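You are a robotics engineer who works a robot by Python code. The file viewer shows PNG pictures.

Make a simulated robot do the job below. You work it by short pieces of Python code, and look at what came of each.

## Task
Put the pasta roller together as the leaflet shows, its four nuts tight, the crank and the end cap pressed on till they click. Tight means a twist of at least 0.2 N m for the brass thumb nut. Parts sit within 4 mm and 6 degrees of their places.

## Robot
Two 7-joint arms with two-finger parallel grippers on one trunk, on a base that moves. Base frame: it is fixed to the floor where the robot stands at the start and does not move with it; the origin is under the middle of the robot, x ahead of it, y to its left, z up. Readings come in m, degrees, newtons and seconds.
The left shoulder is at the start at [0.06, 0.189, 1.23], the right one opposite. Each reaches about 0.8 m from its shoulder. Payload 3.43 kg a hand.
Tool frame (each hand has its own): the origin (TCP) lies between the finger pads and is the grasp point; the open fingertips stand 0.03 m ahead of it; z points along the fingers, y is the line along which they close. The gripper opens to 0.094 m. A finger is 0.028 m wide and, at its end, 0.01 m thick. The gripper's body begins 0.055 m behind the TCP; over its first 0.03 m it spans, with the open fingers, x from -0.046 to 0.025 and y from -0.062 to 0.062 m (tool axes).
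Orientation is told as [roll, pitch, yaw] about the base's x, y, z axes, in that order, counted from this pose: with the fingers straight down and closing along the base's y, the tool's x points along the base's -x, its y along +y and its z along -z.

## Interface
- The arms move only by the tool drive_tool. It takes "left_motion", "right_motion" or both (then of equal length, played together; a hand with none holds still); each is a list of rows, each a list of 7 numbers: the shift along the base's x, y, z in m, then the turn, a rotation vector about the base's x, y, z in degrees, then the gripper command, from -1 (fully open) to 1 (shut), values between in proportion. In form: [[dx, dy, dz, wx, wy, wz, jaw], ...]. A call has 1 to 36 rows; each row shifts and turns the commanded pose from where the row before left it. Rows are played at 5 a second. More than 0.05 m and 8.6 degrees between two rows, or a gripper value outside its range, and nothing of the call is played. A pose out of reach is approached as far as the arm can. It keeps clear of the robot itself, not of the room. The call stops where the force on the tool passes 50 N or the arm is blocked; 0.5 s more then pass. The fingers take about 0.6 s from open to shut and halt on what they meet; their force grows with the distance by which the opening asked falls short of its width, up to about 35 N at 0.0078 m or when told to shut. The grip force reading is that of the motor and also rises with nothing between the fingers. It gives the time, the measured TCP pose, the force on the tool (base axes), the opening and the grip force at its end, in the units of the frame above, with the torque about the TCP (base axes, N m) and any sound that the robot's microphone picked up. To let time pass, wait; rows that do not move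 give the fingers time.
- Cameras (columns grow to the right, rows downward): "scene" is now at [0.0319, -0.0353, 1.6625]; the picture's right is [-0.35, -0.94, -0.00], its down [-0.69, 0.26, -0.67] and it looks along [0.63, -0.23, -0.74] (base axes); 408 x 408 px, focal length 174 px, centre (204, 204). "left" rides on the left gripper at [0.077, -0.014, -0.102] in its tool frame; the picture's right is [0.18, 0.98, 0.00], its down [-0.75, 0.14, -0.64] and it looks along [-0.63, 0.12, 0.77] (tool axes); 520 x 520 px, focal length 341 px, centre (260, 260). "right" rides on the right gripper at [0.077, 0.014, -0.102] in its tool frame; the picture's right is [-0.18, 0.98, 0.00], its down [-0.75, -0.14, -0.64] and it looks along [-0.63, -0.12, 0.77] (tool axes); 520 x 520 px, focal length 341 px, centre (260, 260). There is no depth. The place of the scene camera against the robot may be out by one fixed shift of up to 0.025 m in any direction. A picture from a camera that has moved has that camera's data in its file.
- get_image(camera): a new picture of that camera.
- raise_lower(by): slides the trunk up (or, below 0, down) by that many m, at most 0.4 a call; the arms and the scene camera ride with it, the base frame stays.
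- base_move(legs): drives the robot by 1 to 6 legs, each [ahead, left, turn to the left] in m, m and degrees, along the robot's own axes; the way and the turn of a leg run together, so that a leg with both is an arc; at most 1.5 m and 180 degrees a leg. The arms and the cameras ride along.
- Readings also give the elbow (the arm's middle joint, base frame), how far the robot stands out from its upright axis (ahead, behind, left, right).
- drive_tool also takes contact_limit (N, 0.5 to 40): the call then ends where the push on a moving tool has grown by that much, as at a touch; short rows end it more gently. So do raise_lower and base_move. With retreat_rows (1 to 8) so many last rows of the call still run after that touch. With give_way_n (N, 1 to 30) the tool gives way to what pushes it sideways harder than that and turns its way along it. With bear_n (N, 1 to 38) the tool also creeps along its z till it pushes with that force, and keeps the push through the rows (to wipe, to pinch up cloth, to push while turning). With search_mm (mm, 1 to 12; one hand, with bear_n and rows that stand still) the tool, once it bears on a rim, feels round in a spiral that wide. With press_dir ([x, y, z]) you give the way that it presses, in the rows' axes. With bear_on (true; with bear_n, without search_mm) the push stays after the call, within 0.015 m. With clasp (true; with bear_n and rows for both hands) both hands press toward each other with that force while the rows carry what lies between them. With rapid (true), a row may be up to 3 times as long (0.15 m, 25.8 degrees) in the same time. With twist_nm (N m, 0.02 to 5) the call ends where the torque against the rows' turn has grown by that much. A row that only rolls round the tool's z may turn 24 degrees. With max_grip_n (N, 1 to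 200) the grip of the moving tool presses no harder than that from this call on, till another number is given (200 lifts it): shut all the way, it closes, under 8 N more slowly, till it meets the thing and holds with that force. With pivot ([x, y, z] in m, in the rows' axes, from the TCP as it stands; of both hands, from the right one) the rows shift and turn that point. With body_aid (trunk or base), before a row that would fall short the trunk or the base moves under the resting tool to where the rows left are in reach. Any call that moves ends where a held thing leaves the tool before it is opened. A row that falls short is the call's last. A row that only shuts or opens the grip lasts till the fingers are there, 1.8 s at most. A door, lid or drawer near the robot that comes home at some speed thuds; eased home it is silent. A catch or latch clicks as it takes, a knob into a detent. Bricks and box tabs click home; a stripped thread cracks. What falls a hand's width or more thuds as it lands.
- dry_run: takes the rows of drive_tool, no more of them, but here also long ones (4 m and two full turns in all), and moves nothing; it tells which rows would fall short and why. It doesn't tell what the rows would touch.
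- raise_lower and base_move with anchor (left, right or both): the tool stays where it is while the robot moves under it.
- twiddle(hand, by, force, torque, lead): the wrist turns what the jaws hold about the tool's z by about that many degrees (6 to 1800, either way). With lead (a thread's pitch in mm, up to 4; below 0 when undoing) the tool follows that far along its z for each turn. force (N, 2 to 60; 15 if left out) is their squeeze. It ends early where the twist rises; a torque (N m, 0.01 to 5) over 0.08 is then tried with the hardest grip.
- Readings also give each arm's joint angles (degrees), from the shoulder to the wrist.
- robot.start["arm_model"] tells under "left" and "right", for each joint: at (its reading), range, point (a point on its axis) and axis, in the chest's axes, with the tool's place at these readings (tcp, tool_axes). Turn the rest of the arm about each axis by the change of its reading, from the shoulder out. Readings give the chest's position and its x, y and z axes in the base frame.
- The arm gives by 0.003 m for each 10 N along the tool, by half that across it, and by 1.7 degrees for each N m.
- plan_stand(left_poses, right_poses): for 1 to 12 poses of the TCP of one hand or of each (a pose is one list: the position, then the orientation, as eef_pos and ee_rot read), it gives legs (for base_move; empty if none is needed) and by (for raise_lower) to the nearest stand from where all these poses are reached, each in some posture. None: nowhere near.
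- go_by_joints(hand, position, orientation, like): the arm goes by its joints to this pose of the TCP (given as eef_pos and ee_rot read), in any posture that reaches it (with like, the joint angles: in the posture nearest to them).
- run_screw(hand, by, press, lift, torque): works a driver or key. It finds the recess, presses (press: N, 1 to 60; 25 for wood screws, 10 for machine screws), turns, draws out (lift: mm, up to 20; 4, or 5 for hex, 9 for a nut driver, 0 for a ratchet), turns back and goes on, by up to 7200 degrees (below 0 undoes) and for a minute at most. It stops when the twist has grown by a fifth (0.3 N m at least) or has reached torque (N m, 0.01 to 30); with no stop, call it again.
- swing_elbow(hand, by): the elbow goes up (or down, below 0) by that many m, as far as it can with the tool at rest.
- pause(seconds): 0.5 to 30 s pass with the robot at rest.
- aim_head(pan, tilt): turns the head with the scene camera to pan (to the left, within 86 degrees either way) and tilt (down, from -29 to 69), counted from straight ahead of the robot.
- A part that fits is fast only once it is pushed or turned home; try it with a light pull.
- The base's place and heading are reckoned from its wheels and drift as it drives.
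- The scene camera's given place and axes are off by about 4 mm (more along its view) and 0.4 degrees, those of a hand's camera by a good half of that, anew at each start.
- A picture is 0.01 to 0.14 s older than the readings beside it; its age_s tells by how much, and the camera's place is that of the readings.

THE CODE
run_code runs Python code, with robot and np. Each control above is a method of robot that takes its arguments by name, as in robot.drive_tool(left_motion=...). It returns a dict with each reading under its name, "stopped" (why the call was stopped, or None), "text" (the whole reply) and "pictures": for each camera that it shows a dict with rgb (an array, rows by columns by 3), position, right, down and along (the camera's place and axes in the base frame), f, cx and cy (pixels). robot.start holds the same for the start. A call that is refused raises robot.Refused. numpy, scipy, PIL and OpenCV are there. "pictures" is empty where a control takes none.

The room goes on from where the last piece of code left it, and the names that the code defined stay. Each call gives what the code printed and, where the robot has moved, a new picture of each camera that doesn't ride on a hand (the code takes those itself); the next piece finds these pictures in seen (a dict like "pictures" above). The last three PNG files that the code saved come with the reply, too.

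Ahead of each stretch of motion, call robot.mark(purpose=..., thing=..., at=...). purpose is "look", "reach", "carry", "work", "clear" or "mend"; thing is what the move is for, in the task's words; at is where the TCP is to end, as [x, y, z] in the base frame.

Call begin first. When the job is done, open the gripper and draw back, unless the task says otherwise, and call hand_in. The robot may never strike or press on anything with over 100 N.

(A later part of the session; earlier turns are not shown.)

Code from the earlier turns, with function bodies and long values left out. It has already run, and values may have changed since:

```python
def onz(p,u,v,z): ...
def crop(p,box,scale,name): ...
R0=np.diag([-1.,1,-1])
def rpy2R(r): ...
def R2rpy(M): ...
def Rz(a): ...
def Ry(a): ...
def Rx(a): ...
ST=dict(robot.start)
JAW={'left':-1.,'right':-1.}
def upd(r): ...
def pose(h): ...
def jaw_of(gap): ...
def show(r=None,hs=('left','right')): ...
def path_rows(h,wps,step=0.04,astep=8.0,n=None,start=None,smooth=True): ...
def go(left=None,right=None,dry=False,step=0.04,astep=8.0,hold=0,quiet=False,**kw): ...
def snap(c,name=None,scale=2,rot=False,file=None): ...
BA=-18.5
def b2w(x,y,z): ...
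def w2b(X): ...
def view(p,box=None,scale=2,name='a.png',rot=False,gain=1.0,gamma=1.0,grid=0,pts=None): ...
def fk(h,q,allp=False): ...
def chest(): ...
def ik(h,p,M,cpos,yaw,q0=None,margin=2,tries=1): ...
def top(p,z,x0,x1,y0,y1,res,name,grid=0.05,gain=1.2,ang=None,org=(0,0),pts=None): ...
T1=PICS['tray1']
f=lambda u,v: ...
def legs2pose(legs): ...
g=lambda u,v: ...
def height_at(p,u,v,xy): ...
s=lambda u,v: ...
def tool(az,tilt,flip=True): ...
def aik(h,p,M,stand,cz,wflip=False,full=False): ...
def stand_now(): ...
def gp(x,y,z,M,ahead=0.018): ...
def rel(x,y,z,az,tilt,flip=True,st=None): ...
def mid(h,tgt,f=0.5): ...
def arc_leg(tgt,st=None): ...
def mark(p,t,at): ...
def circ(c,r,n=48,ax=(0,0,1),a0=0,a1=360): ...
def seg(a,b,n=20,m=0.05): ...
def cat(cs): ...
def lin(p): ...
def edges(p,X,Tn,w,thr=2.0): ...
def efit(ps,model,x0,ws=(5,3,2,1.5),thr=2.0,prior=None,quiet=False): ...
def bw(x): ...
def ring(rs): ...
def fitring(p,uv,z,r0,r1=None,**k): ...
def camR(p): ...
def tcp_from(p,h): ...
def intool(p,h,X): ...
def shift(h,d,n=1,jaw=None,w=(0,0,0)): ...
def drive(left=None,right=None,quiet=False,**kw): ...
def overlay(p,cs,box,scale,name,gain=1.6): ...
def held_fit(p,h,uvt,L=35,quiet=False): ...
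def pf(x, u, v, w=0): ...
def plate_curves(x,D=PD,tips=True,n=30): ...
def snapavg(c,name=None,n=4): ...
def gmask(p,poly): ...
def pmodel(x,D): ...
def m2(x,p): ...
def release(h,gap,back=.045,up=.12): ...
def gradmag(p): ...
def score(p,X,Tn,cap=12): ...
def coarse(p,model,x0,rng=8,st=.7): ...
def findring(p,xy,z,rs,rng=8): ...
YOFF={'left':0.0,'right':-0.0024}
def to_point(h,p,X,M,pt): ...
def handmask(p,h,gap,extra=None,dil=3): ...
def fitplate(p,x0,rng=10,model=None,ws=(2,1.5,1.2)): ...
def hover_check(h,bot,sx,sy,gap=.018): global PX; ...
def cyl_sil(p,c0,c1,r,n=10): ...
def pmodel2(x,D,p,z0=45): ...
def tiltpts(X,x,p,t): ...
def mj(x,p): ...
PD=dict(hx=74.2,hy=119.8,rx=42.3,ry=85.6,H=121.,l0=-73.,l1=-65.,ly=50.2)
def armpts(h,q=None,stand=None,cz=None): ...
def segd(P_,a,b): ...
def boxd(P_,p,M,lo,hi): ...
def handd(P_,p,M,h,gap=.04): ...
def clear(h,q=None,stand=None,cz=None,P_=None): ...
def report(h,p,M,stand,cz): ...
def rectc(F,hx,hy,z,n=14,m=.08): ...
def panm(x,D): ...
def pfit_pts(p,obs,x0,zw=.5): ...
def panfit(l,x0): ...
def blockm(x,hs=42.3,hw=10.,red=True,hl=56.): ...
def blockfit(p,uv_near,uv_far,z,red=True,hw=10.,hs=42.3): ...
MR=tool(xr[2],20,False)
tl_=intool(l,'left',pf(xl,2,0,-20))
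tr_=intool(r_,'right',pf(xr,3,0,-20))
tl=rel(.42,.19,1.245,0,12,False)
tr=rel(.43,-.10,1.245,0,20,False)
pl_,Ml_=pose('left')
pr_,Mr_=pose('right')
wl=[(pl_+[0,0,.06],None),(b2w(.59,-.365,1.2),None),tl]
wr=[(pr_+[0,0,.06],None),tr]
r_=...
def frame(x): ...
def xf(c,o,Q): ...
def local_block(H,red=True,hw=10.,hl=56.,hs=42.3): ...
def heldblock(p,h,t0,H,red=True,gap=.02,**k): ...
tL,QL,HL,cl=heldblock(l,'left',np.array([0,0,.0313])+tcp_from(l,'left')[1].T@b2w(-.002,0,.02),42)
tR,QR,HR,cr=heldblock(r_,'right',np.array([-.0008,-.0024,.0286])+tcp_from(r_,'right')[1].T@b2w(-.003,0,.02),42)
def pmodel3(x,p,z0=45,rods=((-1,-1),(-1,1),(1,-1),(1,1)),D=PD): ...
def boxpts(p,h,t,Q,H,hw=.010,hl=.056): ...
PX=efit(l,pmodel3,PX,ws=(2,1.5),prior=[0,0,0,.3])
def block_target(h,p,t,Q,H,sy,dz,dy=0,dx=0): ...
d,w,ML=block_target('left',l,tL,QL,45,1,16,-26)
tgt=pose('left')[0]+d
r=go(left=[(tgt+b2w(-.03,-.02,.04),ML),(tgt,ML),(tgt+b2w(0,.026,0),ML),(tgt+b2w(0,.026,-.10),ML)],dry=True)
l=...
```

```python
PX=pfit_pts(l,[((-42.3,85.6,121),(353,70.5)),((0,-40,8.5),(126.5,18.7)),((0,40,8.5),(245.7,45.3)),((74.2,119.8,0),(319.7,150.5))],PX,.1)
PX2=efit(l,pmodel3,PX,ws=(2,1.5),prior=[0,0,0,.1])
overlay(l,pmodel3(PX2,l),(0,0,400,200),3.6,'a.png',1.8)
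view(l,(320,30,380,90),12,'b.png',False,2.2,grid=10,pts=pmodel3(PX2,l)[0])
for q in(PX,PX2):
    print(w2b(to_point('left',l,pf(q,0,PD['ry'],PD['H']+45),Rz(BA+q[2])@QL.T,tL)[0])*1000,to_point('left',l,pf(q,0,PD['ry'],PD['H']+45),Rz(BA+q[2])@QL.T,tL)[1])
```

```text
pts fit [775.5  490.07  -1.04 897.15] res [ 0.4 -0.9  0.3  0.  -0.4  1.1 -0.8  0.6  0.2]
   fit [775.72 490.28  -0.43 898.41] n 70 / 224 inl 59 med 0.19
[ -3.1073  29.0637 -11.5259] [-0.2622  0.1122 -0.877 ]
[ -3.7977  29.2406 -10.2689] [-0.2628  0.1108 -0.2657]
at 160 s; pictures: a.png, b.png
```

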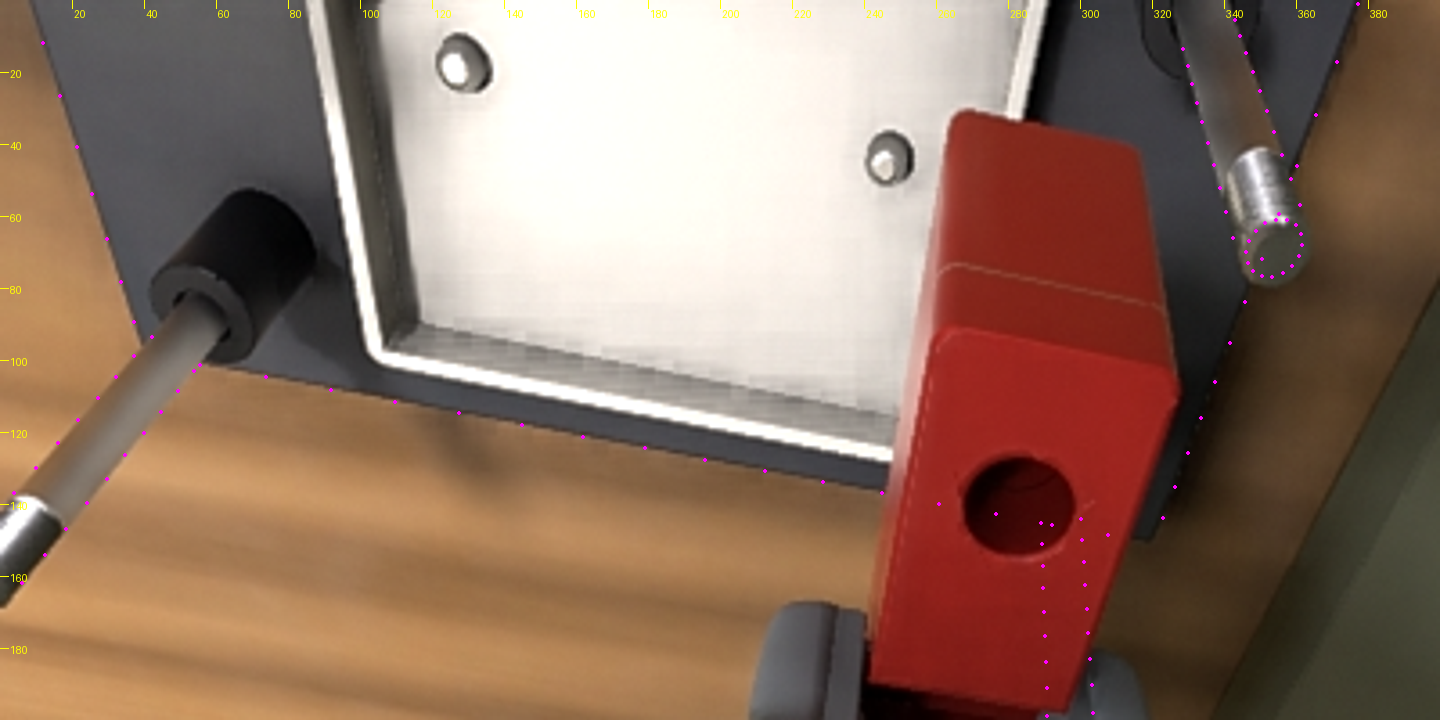

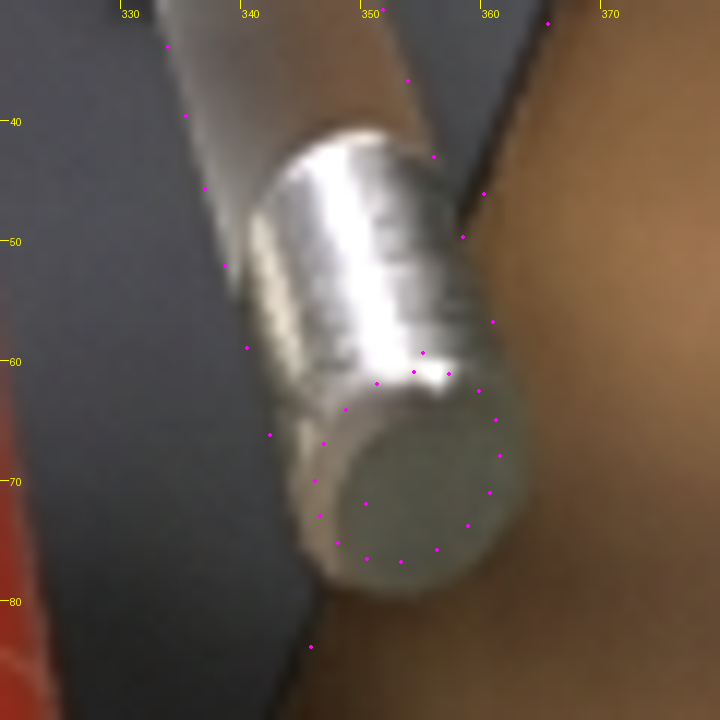

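```python
PX=PX2;PD['H']=122.5
d,w,ML=block_target('left',l,tL,QL,45,1,5,.2,.1);print(w2b(d)*1000,w)
drive(left=shift('left',d,2,w=w)+shift('left',[0,0,0]),quiet=True)
l=snapavg('left','l');handmask(l,'left',.02,boxpts(l,'left',tL,QL,45));PX=efit(l,pmodel3,PX,ws=(3,2,1.5),prior=[0,0,0,.1])
d,w,ML=block_target('left',l,tL,QL,45,1,0);print(w2b(d)*1000,w)
overlay(l,pmodel3(PX,l),(0,0,400,200),3.2,'a.png',1.8)
```

```text
[-3.6962 29.4398 -3.7689] [-0.2628  0.1108 -0.2657]
   fit [775.55 490.33  -0.5  897.67] n 28 / 224 inl 27 med 0.14
[-0.4933 -0.7558 -6.0278] [0.3183 0.0086 0.0133]
at 161 s; pictures: scene, a.png
```

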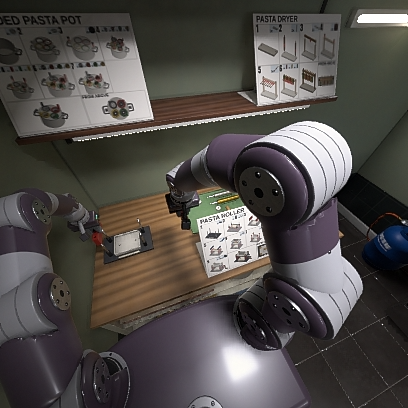

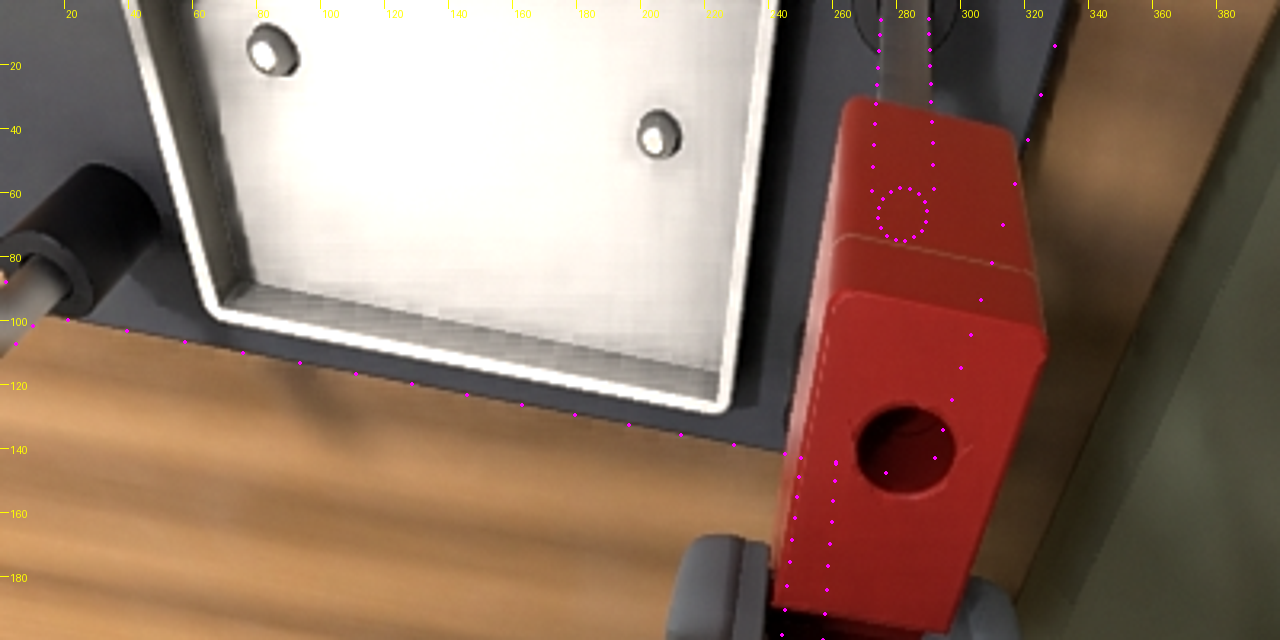

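```python
r=drive(left=shift('left',[d[0],d[1],-.001])+shift('left',[0,0,-.014],4)+shift('left',[0,0,-.072],8)+shift('left',[0,0,-.014],5),contact_limit=7)
l=snapavg('left','l');a,B=tcp_from(l,'left');print('block top',w2b(a+B@tL));view(l,(100,0,460,330),2.2,'a.png',False,1.8,grid=20)
```

```text
t 166.2 stopped: stopped in row 18 (left hand): the force on the tool changed by as much as was asked; the commanded pose now lies on the row's line, as far along as the tool got
  left [0.9143 0.3038 0.9879] [ -0.3 -12.2 -19. ] F [-0.1, 0.4, -2.7] T [0.04, 0.03, -0.05] gap 0.0198 gf 35.1 q [9.3, 62.5, 12.0, 68.4, 5.2, 25.1, -13.7]
  > left joints allow a turn about the tool's z of: [160.0, -180.0]
  > stops so far: 2
  > stopped in row 18 (left hand): the force on the tool changed by as much as was asked; the commanded pose now lies on the row's line, as far along as the tool got
block top [0.7763 0.577  0.9771]
at 166 s; pictures: scene, a.png
```

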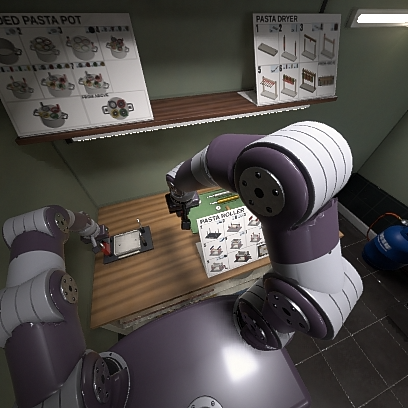

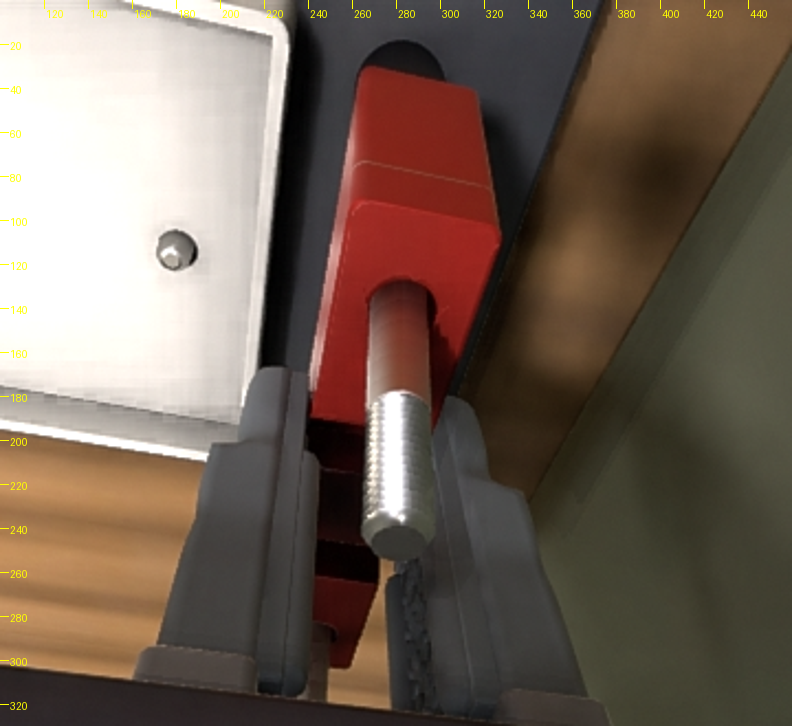

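```python
pl_,Ml_=pose('left');tl=rel(.40,.20,1.235,0,12,False)
d,w,MR=block_target('right',r_,tR,QR,45,-1,14,-27);tgt=pose('right')[0]+d;print(w2b(tgt),R2rpy(MR))
wl=[(pl_+[0,0,.075],None),(b2w(.70,.56,1.15),None),tl]
wr=[(b2w(.62,.235,1.245),None),(b2w(.66,.28,1.22),None),(tgt+b2w(-.03,-.02,.04),MR),(tgt,MR)]
JAW['left']=jaw_of(.034)
r=go(left=wl,right=wr+[(tgt+b2w(0,.027,0),MR),(tgt+b2w(0,.027,-.1),MR)],dry=True)
if 'every row' in r['text']:
    mark('carry','red block',tgt+b2w(0,.027,-.10))
    drive(left=shift('left',[0,0,0],1,jaw_of(.034)),quiet=True)
    go(left=wl,right=wr,hold=2)
    rT2=r_;r_=snapavg('right','r');handmask(r_,'right',.02,boxpts(r_,'right',tR,QR,45))
    overlay(r_,pmodel3(PX,r_),(150,0,520,300),3.5,'a.png',1.4)
```

```text
[0.7692 0.3789 1.0852] [ -0.1337 -20.2292 -18.4573]
13 rows; every row is in reach
t 170.0 stopped: None
  left [0.7019 0.2946 1.236 ] [ -0.1 -12.3 -19. ] F [0.2, 0.4, -0.1] T [-0.06, -0.01, -0.06] gap 0.0347 gf 0.0 q [0.6, 0.2, 14.8, 120.1, 0.2, 32.5, -0.7]
  right [0.8503 0.115  1.0863] [ -0.1 -20.2 -18.7] F [-0.2, 0.5, -2.5] T [0.04, 0.01, -0.02] gap 0.0197 gf 35.1 q [-29.2, 55.3, 14.9, 56.6, -16.4, 36.6, 40.5]
  > left joints allow a turn about the tool's z of: [170.0, -170.0]
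  > right joints allow a turn about the tool's z of: [130.0, -210.0]
  > stops so far: 2
at 170 s; pictures: scene, a.png
```

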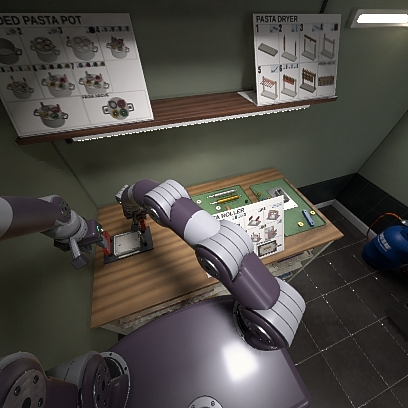

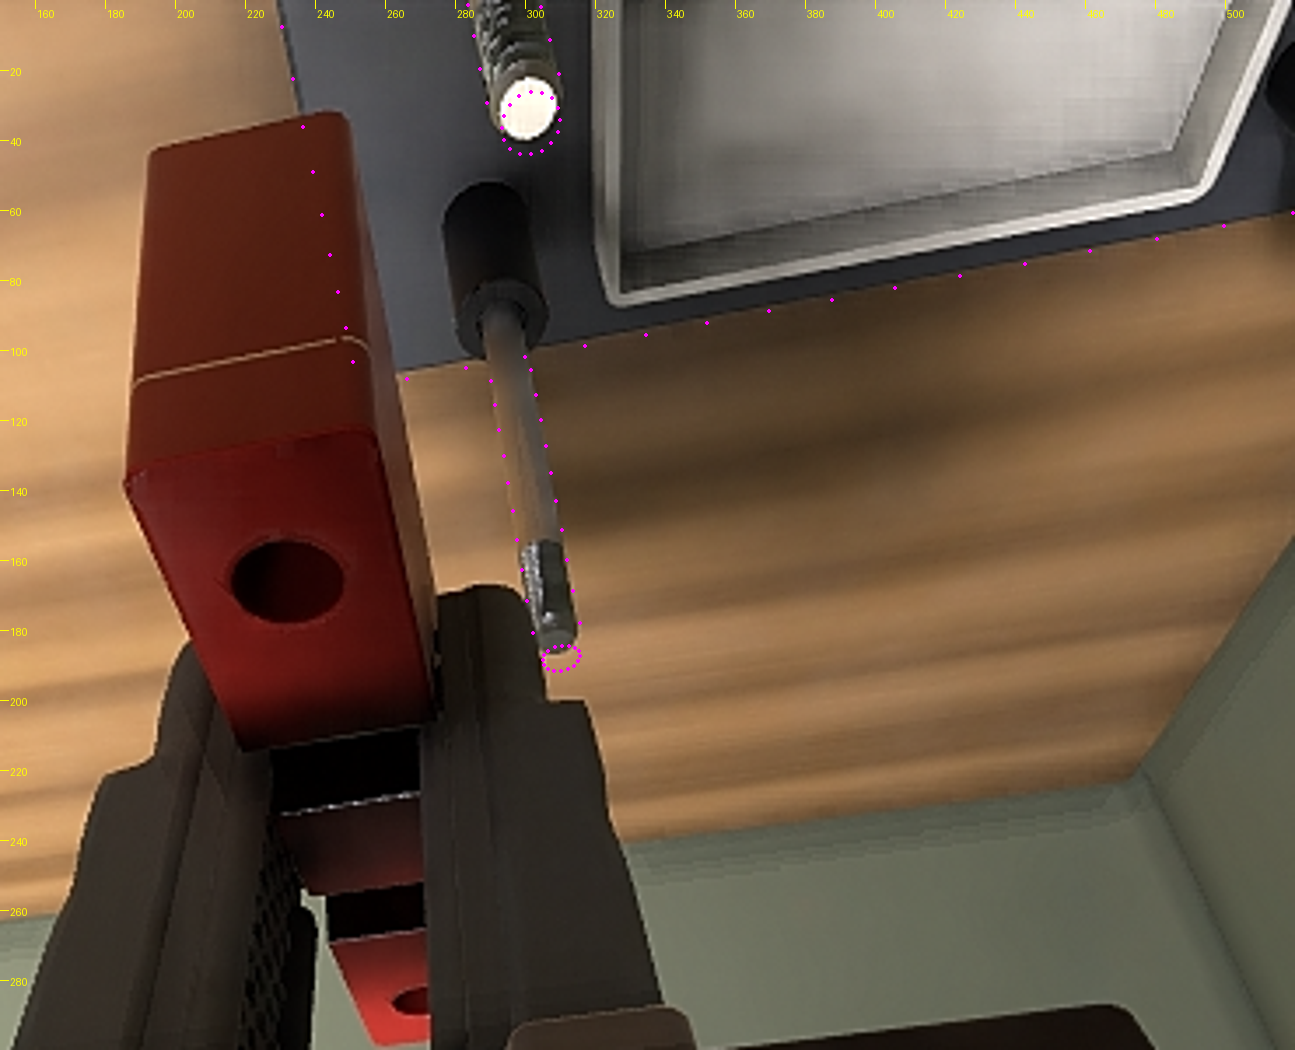

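```python
PX=pfit_pts(r_,[((-42.3,-85.6,PD['H']),(300.8,30.7)),((42.3,-85.6,PD['H']),(308.9,182.7))],PX,.01)
PX2=efit(r_,pmodel3,PX,ws=(2,1.5),prior=[0,0,0,.1])
for q in(PX,PX2):
    d,w=to_point('right',r_,pf(q,0,-PD['ry'],PD['H']+45),Rz(BA+q[2])@QR.T,tR);print(w2b(d)*1000,w)
def track(p0,p1,mask=None,z=.897):
    pass
d,w,MR=block_target('right',r_,tR,QR,45,-1,5)
drive(right=shift('right',d,2,w=w)+shift('right',[0,0,0]),quiet=True)
r0=r_;r_=snapavg('right','r');handmask(r_,'right',.02,boxpts(r_,'right',tR,QR,45));PX3=efit(r_,pmodel3,PX2,ws=(3,2,1.5),prior=[0,0,0,.3])
d,w=to_point('right',r_,pf(PX3+PX-PX2,0,-PD['ry'],PD['H']+45),Rz(BA+(PX3+PX-PX2)[2])@QR.T,tR);print(w2b(d)*1000,w)
overlay(r_,pmodel3(PX3,r_),(150,0,520,200),3.2,'a.png',1.6)
```

```text
pts fit [776.96 490.31  -0.83 892.59] res [-0.  -0.   0.   0.  -0.1]
   fit [776.14 490.17  -0.93 894.95] n 54 / 224 inl 49 med 0.25
[ -0.6328  27.9592 -18.9092] [-0.0914 -0.0695 -0.3533]
[ -1.598   27.8291 -16.5475] [-0.0915 -0.0694 -0.4526]
   fit [774.9  490.1   -1.09 895.09] n 22 / 224 inl 22 med 0.1
[ 1.438  -0.9045 -5.9544] [-0.2208  0.2239 -0.2086]
at 171 s; pictures: scene, a.png
```

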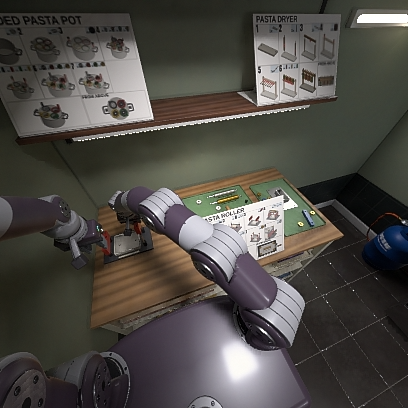

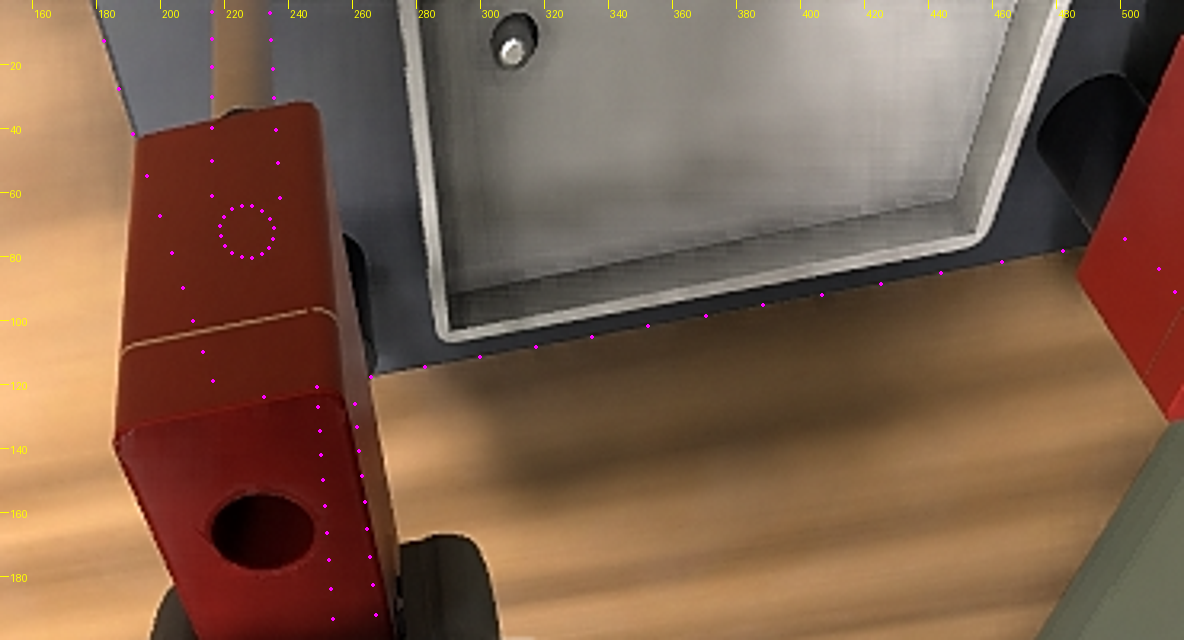

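```python
r=drive(right=shift('right',b2w(.001,-.0009,-.001),w=(0,0,-.2))+shift('right',[0,0,-.014],4)+shift('right',[0,0,-.072],8)+shift('right',[0,0,-.016],5),contact_limit=7)
r_=snapavg('right','r');a,B=tcp_from(r_,'right');print('block top',w2b(a+B@tR));view(r_,(100,0,460,330),2,'a.png',False,1.6,grid=20)
view(rT2,(10,135,200,240),7,'b.png',False,1.3,grid=10)
view(T1,(425,170,520,245),10,'c.png',False,1.3,grid=10)
```

```text
t 173.2 stopped: stopped in row 7 (right hand): the force on the tool changed by as much as was asked; the commanded pose now lies on the row's line, as far along as the tool got
  right [0.859  0.1401 1.0481] [ -0.3 -20.2 -19. ] F [-2.1, 0.5, -1.9] T [0.05, 0.12, -0.03] gap 0.0197 gf 35.2 q [-31.8, 63.8, 13.1, 49.4, -17.6, 37.7, 44.2]
  > right joints allow a turn about the tool's z of: [130.0, -210.0]
  > stops so far: 2
  > stopped in row 7 (right hand): the force on the tool changed by as much as was asked; the commanded pose now lies on the row's line, as far along as the tool got
block top [0.7758 0.404  1.0427]
at 173 s; pictures: scene, a.png, b.png, c.png
```

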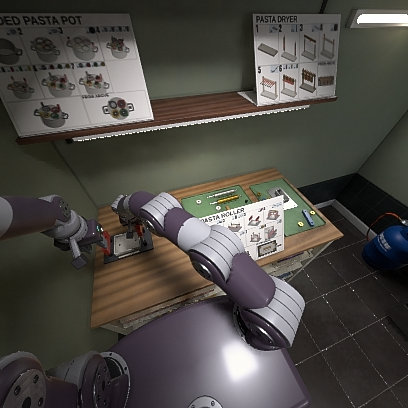

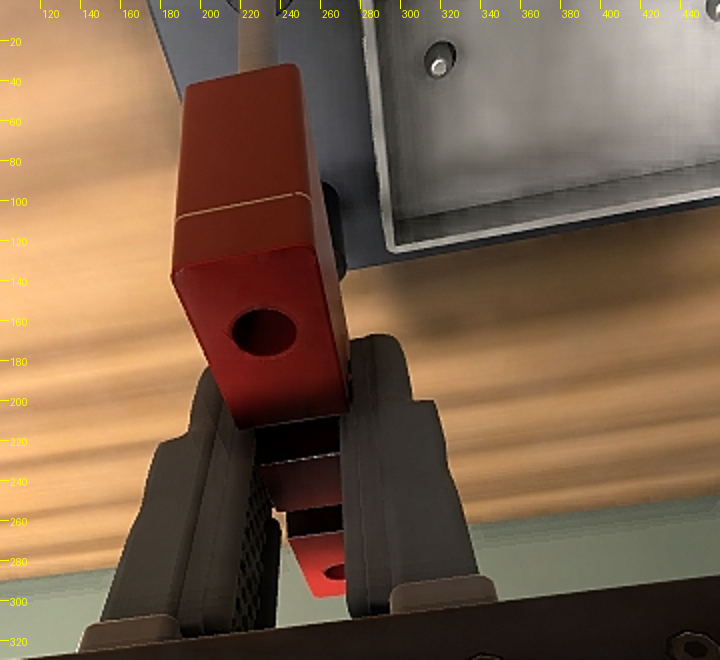

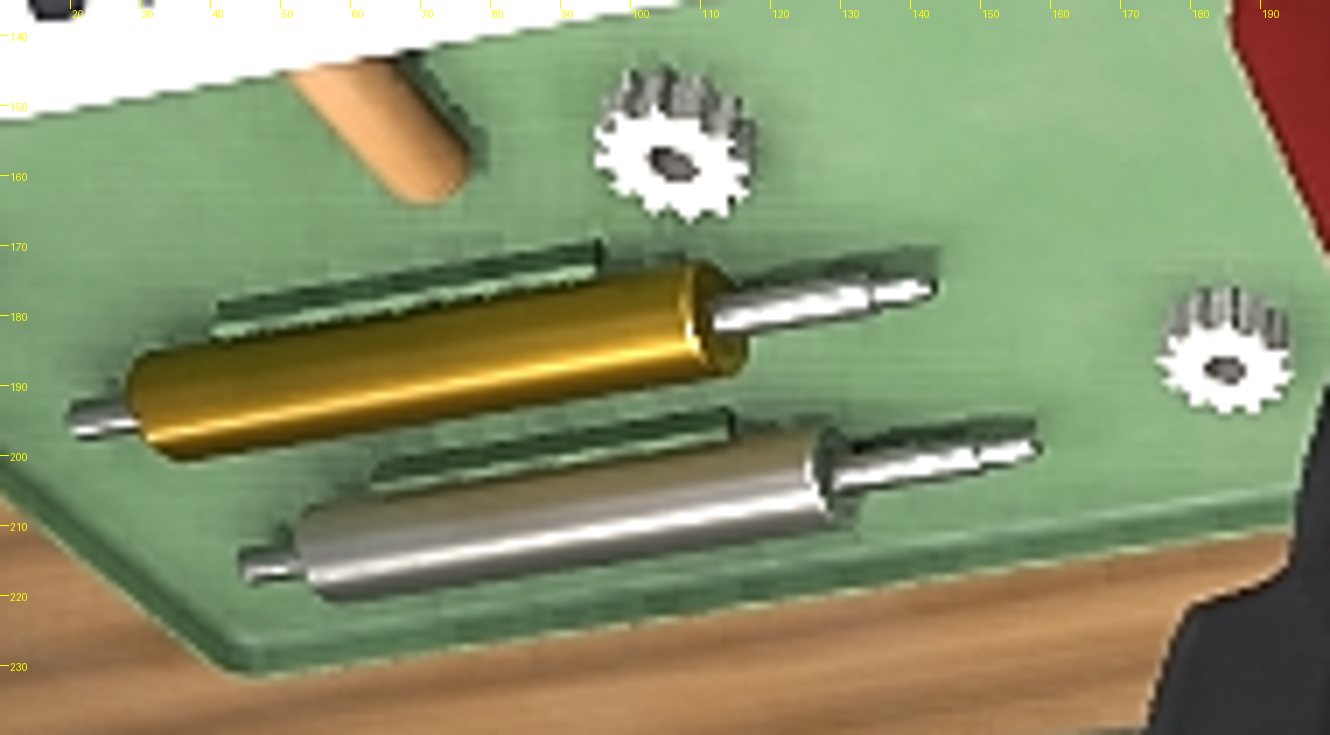

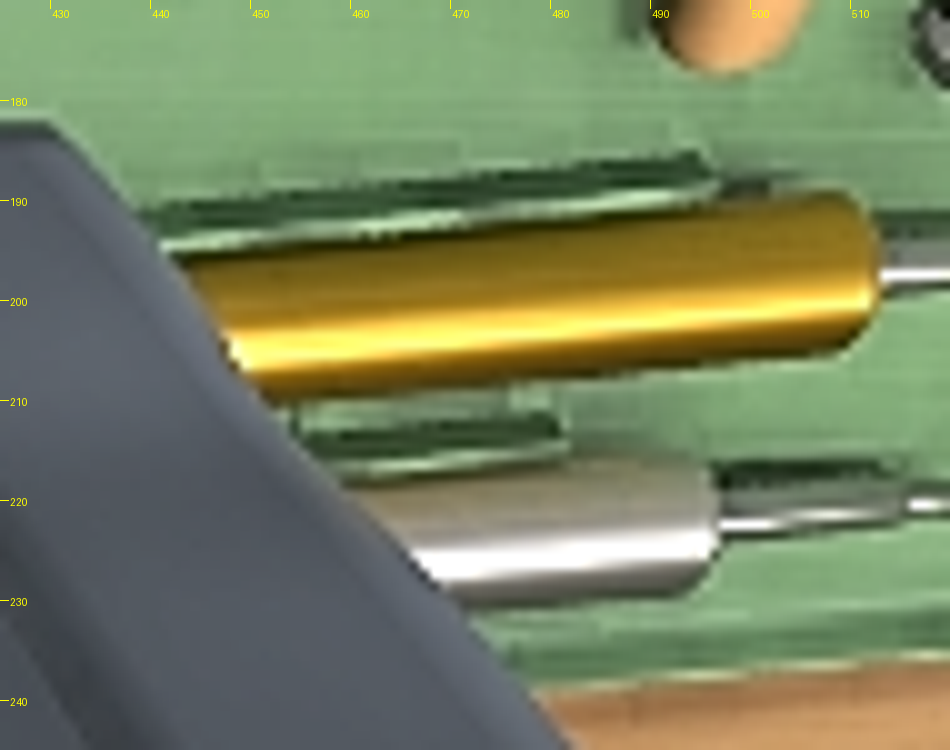

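```python
r=drive(right=shift('right',[-.0009,.0002,-.002])+shift('right',[0,0,-.056],8)+shift('right',[0,0,-.014],5),contact_limit=9)
r_=snapavg('right','r');a,B=tcp_from(r_,'right');print('block top',w2b(a+B@tR));view(r_,(100,0,460,330),2,'a.png',False,1.6,grid=20)
```

```text
t 174.4 stopped: stopped in row 3 (right hand): the force on the tool changed by as much as was asked; the commanded pose now lies on the row's line, as far along as the tool got
  right [0.8587 0.1408 1.047 ] [ -0.2 -20.2 -19. ] F [-2.1, 1.0, -2.3] T [0.1, 0.18, -0.02] gap 0.0197 gf 35.8 q [-31.8, 63.7, 13.2, 49.5, -17.5, 37.5, 44.2]
  > right joints allow a turn about the tool's z of: [130.0, -210.0]
  > stops so far: 2
  > stopped in row 3 (right hand): the force on the tool changed by as much as was asked; the commanded pose now lies on the row's line, as far along as the tool got
block top [0.775  0.4039 1.0419]
at 174 s; pictures: scene, a.png
```

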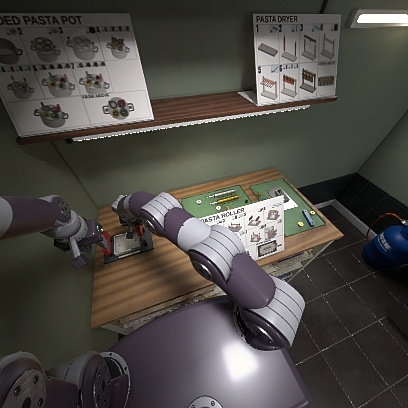

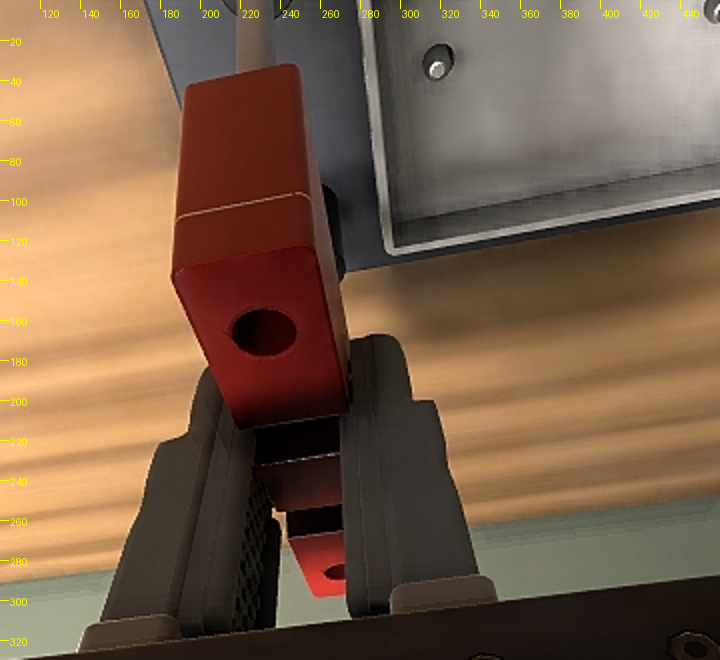

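```python
mark('mend','red block',pose('right')[0]-[0,0,.065])
r=drive(right=shift('right',b2w(-.0012,.0002,.0005))+shift('right',[0,0,0],3))
print(Rz(-BA)@np.array(r['right_contact_force']),Rz(-BA)@np.array(r['right_wrist_torque']))
```

```text
t 175.3 stopped: None
  right [0.8578 0.141  1.0487] [ -0.2 -20.3 -19.1] F [0.5, -0.2, -1.6] T [0.05, 0.01, 0.03] gap 0.0197 gf 35.5 q [-31.9, 63.2, 13.7, 50.0, -18.0, 37.1, 44.8]
  > right joints allow a turn about the tool's z of: [130.0, -210.0]
  > stops so far: 2
[ 0.5376 -0.031  -1.6   ] [0.0442 0.0253 0.03  ]
at 175 s; pictures: scene
```

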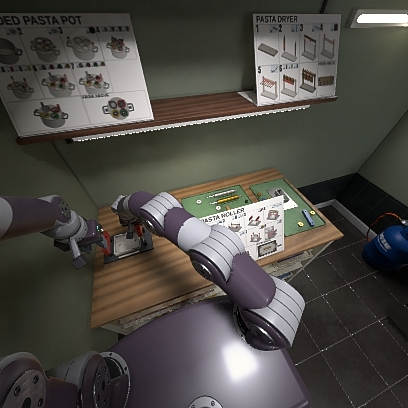

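```python
mark('carry','red block',pose('right')[0]-[0,0,.065])
r=drive(right=shift('right',[0,0,-.006],3)+shift('right',[0,0,-.054],8)+shift('right',[0,0,-.014],5),contact_limit=8)
r_=snapavg('right','r');a,B=tcp_from(r_,'right');print('block top',w2b(a+B@tR));view(r_,(100,0,460,330),2,'a.png',False,1.6,grid=20)
```

```text
t 179.8 stopped: stopped in row 16 (right hand): the force on the tool changed by as much as was asked; the commanded pose now lies on the row's line, as far along as the tool got
  right [0.8578 0.1417 0.981 ] [ -0.1 -20.3 -19.1] F [0.8, -0.5, -0.6] T [0.0, 0.08, -0.02] gap 0.0197 gf 35.0 q [-32.0, 73.3, 13.2, 43.6, -19.3, 34.0, 46.6]
  > right joints allow a turn about the tool's z of: [130.0, -220.0]
  > stops so far: 2
  > stopped in row 16 (right hand): the force on the tool changed by as much as was asked; the commanded pose now lies on the row's line, as far along as the tool got
block top [0.7742 0.4044 0.9755]
at 180 s; pictures: scene, a.png
```

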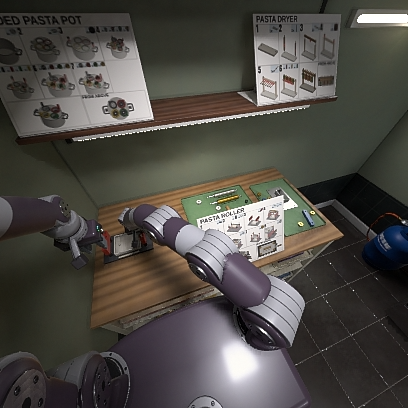

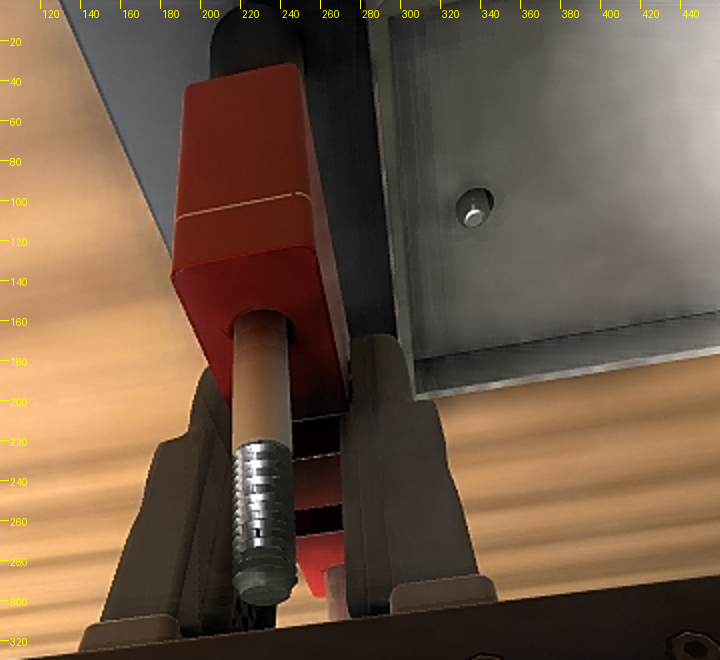

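```python
g=lambda u,v:(10+u/7,135+v/7)
for n,uv,z in [('brass long end',(935,288),.902),('brass step',(870,297),.902),('brass face',(715,320),.902),('brass short end',(68,420),.902),('steel long end',(1040,447),.902),('steel step',(978,457),.902),('steel face',(833,478),.902),('steel short end',(240,566),.902),('rib top L',(598,270),.893),('rib foot L',(601,240),.888),('rib top R',(212,330),.893),('gear1',(673,163),.904),('gear2',(1225,369),.904),('rim back',(700,607),.897)]:
    print(n,w2b(onz(rT2,*g(*uv),z)))
print(height_at(rT2,*g(598,268),onz(rT2,*g(601,240),.888)),height_at(rT2,*g(1228,332),onz(rT2,*g(1228,286),.888)))
def toolr(cam_left,tilt):
    """closing along bench x; tilt forward about the roller axis; camera on the +y side or the -y side"""
    return Rz(BA)@Ry(-tilt)@Rz(-90 if cam_left else 90)@R0
for st in[(.18,-.09,-80),(.17,-.09,-70),(.15,-.13,-55)]:
  for cz in(1.3,):
    for x in(.88,.942):
      for t in(0,6,10):
        M=toolr(True,t);print(st,x,t,end=' ');report('left',gp(x,-.135,.898,M,.03),M,st,cz)
```

```text
brass long end [ 0.8709 -0.0109  0.902 ]
brass step [ 0.87   -0.0269  0.902 ]
brass face [ 0.8683 -0.0656  0.902 ]
brass short end [ 0.8622 -0.2334  0.902 ]
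steel long end [ 0.9294 -0.0116  0.902 ]
steel step [ 0.9291 -0.0284  0.902 ]
steel face [ 0.9275 -0.0677  0.902 ]
steel short end [ 0.9217 -0.2342  0.902 ]
rib top L [ 0.8549 -0.0891  0.893 ]
rib foot L [ 0.8507 -0.0866  0.888 ]
rib top R [ 0.8511 -0.1877  0.893 ]
gear1 [ 0.8206 -0.0468  0.904 ]
gear2 [0.9115 0.0455 0.904 ]
rim back [ 0.974 -0.134  0.897]
(np.float64(0.8966657215587724), np.float64(0.0008311708205412561)) (np.float64(0.9031095578920865), np.float64(0.0007697922060991464))
(0.18, -0.09, -80) 0.88 0 left slope 37 .. 54 clear 0.067 .. 0.131 best (19.0, array([ 78.,  77.,   3.,  64.,  -0.,  36., -88.])) {'fing': np.float64(0.187), 'body': np.float64(0.19), 'cam': np.float64(0.23)}
(0.18, -0.09, -80) 0.88 6 left slope 38 .. 60 clear 0.068 .. 0.145 best (30.5, array([ 78.,  73.,   5.,  73.,  -1.,  24., -87.])) {'fing': np.float64(0.187), 'body': np.float64(0.179), 'cam': np.float64(0.216)}
(0.18, -0.09, -80) 0.88 10 left slope 40 .. 64 clear 0.073 .. 0.147 best (37.8, array([ 78.,  68.,  12.,  73.,  -1.,  17., -86.])) {'fing': np.float64(0.186), 'body': np.float64(0.172), 'cam': np.float64(0.207)}
(0.18, -0.09, -80) 0.942 0 left unreachable (-5.0, array([ 78.,  97.,  -3.,  27.,  -0.,  60., -88.]))
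(0.18, -0.09, -80) 0.942 6 left slope 31 .. 43 clear 0.048 .. 0.083 best (14.0, array([ 78.,  86.,  -2.,  49.,  -0.,  41., -88.])) {'fing': np.float64(0.249), 'body': np.float64(0.234), 'cam': np.float64(0.27)}
(0.18, -0.09, -80) 0.942 10 left slope 32 .. 48 clear 0.045 .. 0.111 best (23.0, array([ 78.,  81.,   3.,  54.,  -1.,  32., -87.])) {'fing': np.float64(0.247), 'body': np.float64(0.228), 'cam': np.float64(0.261)}
(0.17, -0.09, -70) 0.88 0 left slope 37 .. 51 clear 0.067 .. 0.122 best (16.0, array([ 64.,  79.,   3.,  60.,  -0.,  39., -84.])) {'fing': np.float64(0.187), 'body': np.float64(0.19), 'cam': np.float64(0.23)}
(0.17, -0.09, -70) 0.88 6 left slope 37 .. 58 clear 0.064 .. 0.124 best (28.0, array([ 64.,  73.,   7.,  67.,  -1.,  27., -82.])) {'fing': np.float64(0.187), 'body': np.float64(0.179), 'cam': np.float64(0.216)}
(0.17, -0.09, -70) 0.88 10 left slope 39 .. 62 clear 0.07 .. 0.132 best (34.9, array([ 63.,  68.,  14.,  68.,  -3.,  20., -80.])) {'fing': np.float64(0.186), 'body': np.float64(0.172), 'cam': np.float64(0.207)}
(0.17, -0.09, -70) 0.942 0 left unreachable (-99.0, None)
(0.17, -0.09, -70) 0.942 6 left slope 31 .. 39 clear 0.049 .. 0.075 best (10.0, array([ 64.,  93.,  -9.,  45.,  -1.,  45., -84.])) {'fing': np.float64(0.249), 'body': np.float64(0.234), 'cam': np.float64(0.27)}
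(0.17, -0.09, -70) 0.942 10 left slope 30 .. 45 clear 0.036 .. 0.088 best (19.9, array([ 64.,  86.,  -3.,  52.,  -2.,  35., -83.])) {'fing': np.float64(0.247), 'body': np.float64(0.228), 'cam': np.float64(0.261)}
(0.15, -0.13, -55) 0.88 0 left slope 37 .. 42 clear 0.067 .. 0.085 best (7.0, array([ 48.,  90.,  -8.,  50.,  -0.,  48., -83.])) {'fing': np.float64(0.187), 'body': np.float64(0.19), 'cam': np.float64(0.23)}
(0.15, -0.13, -55) 0.88 6 left slope 32 .. 50 clear 0.043 .. 0.109 best (20.8, array([ 48.,  83.,  -5.,  62.,  -1.,  34., -82.])) {'fing': np.float64(0.187), 'body': np.float64(0.179), 'cam': np.float64(0.216)}
(0.15, -0.13, -55) 0.88 10 left slope 35 .. 54 clear 0.055 .. 0.123 best (28.2, array([ 48.,  78.,   2.,  64.,  -3.,  26., -80.])) {'fing': np.float64(0.186), 'body': np.float64(0.172), 'cam': np.float64(0.207)}
(0.15, -0.13, -55) 0.942 0 left unreachable (-99.0, None)
(0.15, -0.13, -55) 0.942 6 left unreachable (-99.0, None)
(0.15, -0.13, -55) 0.942 10 left slope 27 .. 30 clear 0.022 .. 0.035 best (4.9, array([ 48., 101., -11.,  30.,  -1.,  50., -83.])) {'fing': np.float64(0.247), 'body': np.float64(0.228), 'cam': np.float64(0.261)}
at 180 s; pictures: none, as the robot has not moved
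```

```python
def drive_to(*sts):
    legs=[];cur=stand_now()
    for s in sts: legs.append(arc_leg(s,cur));cur=s
    r=upd(robot.base_move(legs=legs));print('base',r['stopped'],np.round(stand_now(),4));return r
def dry_ok(left=None,right=None,**k):
    r=go(left=left,right=right,dry=True,**k);return 'every row' in r['text']
pr_,Mr_=pose('right');tr=rel(.38,-.17,1.24,0,20,False)
wr=[(pr_+[0,0,.075],None),(b2w(.68,.32,1.2),None),tr]
mark('clear','red block',tr[0])
drive(right=shift('right',[0,0,0],1,jaw_of(.036)),quiet=True)
go(right=wr,quiet=True)
mark('reach','brass roller',b2w(.866,-.136,.928))
drive_to((.105,.22,-12),(.10,-.01,-70),(.172,-.10,-80))
print(w2b(pose('left')[0]),ST['left_joint angles'],ST['stands out'])
ML=Rz(-2.2)@toolr(True,0);hl=gp(.866,-.136,.965,ML,.03)
wl=[(b2w(.58,-.36,1.23),tool(-75,10,False),jaw_of(.036)),(b2w(.74,-.21,1.21),Rz(-2)@toolr(True,6)),(b2w(.84,-.145,1.1),ML),(hl,ML)]
dry_ok(left=wl+[(hl-[0,0,.07],ML)]);report('left',hl-[0,0,.067],ML,stand_now(),1.3);report('left',gp(.925,-.137,.898,toolr(True,3),.03),toolr(True,3),stand_now(),1.3)
```

```text
base None [  0.1757  -0.0958 -79.5   ]
[ 0.4365 -0.4507  1.2362] [0.6, -3.5, 22.2, 115.9, 0.2, 33.1, -0.7] [0.429, 0.261, 0.255, 0.262]
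21 rows; every row is in reach
left slope 37 .. 57 clear 0.065 .. 0.119 best (22.0, array([ 78.,  78.,  -3.,  72.,  -0.,  33., -90.])) {'fing': np.float64(0.173), 'body': np.float64(0.176), 'cam': np.float64(0.221)}
left slope 34 .. 43 clear 0.062 .. 0.097 best (11.0, array([ 78.,  85.,   1.,  47.,  -0.,  44., -88.])) {'fing': np.float64(0.232), 'body': np.float64(0.224), 'cam': np.float64(0.263)}
at 189 s; pictures: scene
```

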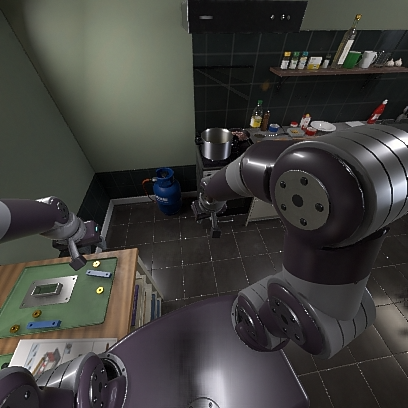

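```python
upd(robot.aim_head(pan=60,tilt=50))
go(left=wl,hold=2);print(clear('left'))
l=snapavg('left','l');view(l,(0,0,520,340),2.5,'a.png',False,1.3,grid=20)
```

```text
t 196.0 stopped: None
  left [ 0.7774 -0.4069  0.9975] [   0.     0.1 -110.9] F [0.3, -0.3, -0.3] T [0.0, 0.01, -0.01] gap 0.0357 gf 0.1 q [77.6, 57.4, 19.7, 64.2, -0.2, 38.6, -90.0]
  > left joints allow a turn about the tool's z of: [80.0, -260.0]
  > stops so far: 2
[np.float64(0.204), np.float64(0.188), np.float64(0.19), np.float64(0.185), np.float64(0.199)]
at 196 s; pictures: scene, a.png
```

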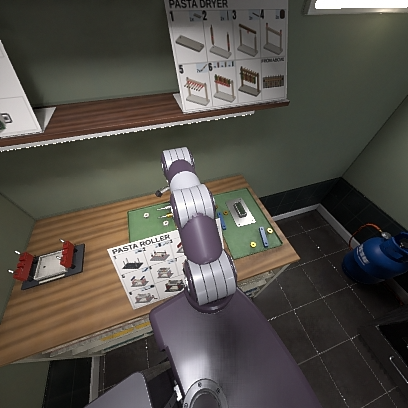

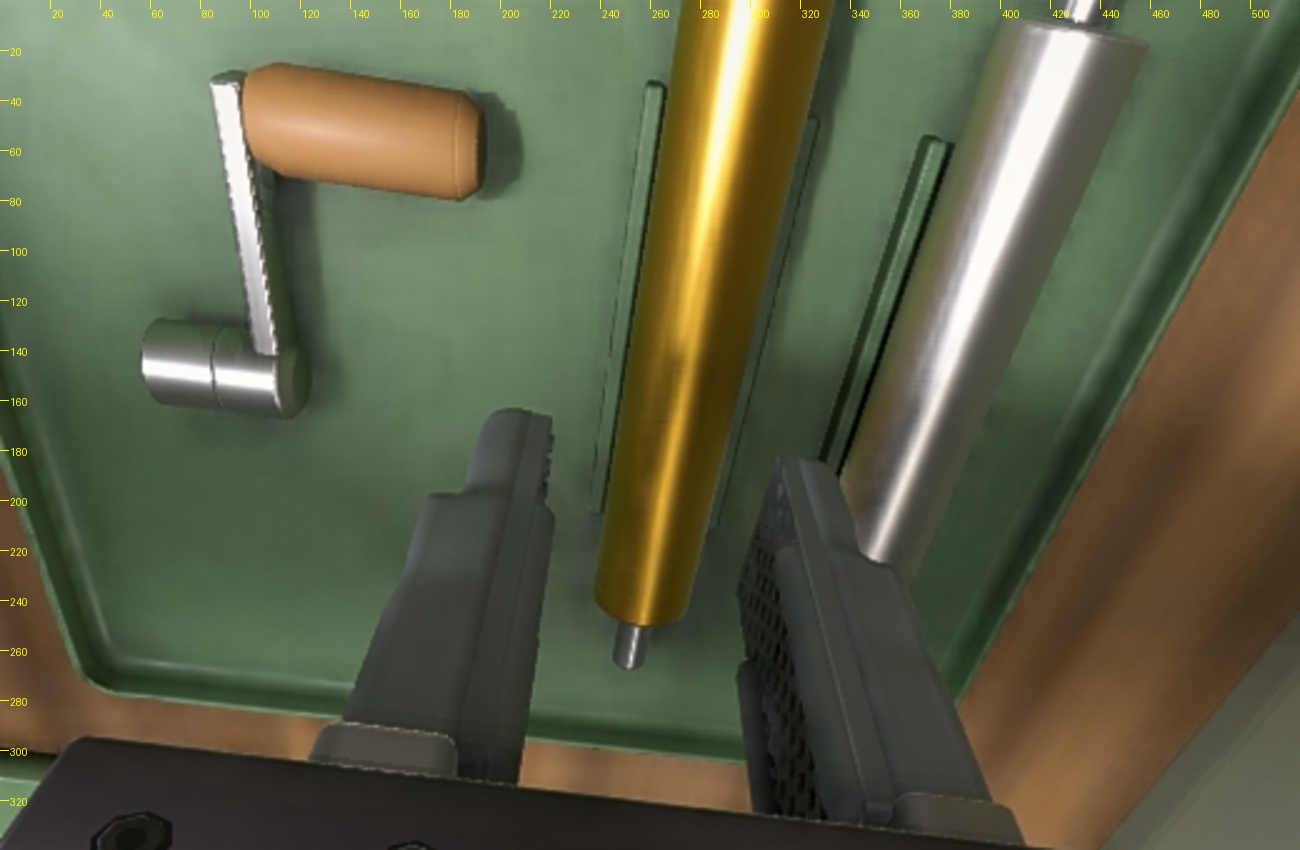

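```python
def rollm(x,p,r=14.,Lh=70.5,ends=(-1,),short=True):
    F=lambda v:pf(x,0,v);ax=Rz(BA+x[2])@np.array([0,1.,0]);cs=cyl_sil(p,F(-Lh+3),F(Lh-3),r/1000,24)
    def arc(v,rr,n=24):
        c,t=circ(F(v),rr/1000,n*2,ax);k=c[:,2]>F(v)[2]+0.35*rr/1000;return c[k][:n//2+4],t[k][:n//2+4]
    for e in ends: cs.append(arc(e*Lh,r-.3))
    if short: cs+=cyl_sil(p,F(-Lh-13),F(-Lh-24),.005,5)
    return cat(cs)
handmask(l,'left',.036)
print(w2b(onz(l,255,250,.916)),w2b(onz(l,251,267.5,.907)),w2b(onz(l,430,10,.916)),w2b(onz(l,299,1,.902)))
xb=efit(l,lambda x,p:rollm([x[0],x[1],x[2],902],p,x[3]),[872,-139,-2.5,14],ws=(8,5,3,2,1.5))
xs=efit(l,lambda x,p:rollm([x[0],x[1],x[2],902],p,x[3],ends=(1,),short=False),[930,-141,-2.5,14],ws=(8,5,3,2,1.5))
overlay(l,cat([rollm([*xb[:3],902],l,xb[3]),rollm([*xs[:3],902],l,xs[3],ends=(1,),short=False)]),(200,0,480,290),4,'a.png',1.3)
for uv in((261,33),(238,205),(374,55)): print(w2b(onz(l,*uv,.896)))
```

```text
[ 0.8738 -0.2026  0.916 ] [ 0.874  -0.2266  0.907 ] [ 0.9314 -0.0598  0.916 ] [ 0.8755 -0.0655  0.902 ]
   fit [ 875.38 -132.09   -0.73   14.16] n 71 / 74 inl 60 med 0.25
numpy/_core/fromnumeric.py:3860: RuntimeWarning: Mean of empty slice.
  return _methods._mean(a, axis=axis, dtype=dtype,
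numpy/_core/_methods.py:144: RuntimeWarning: invalid value encountered in scalar divide
  ret = ret.dtype.type(ret / rcount)
   fit [934.29 126.93  -1.09   9.27] n 0 / 64 inl 0 med nan
[ 0.8601 -0.0809  0.896 ]
[ 0.8589 -0.1809  0.896 ]
[ 0.9195 -0.0819  0.896 ]
at 196 s; pictures: a.png
```

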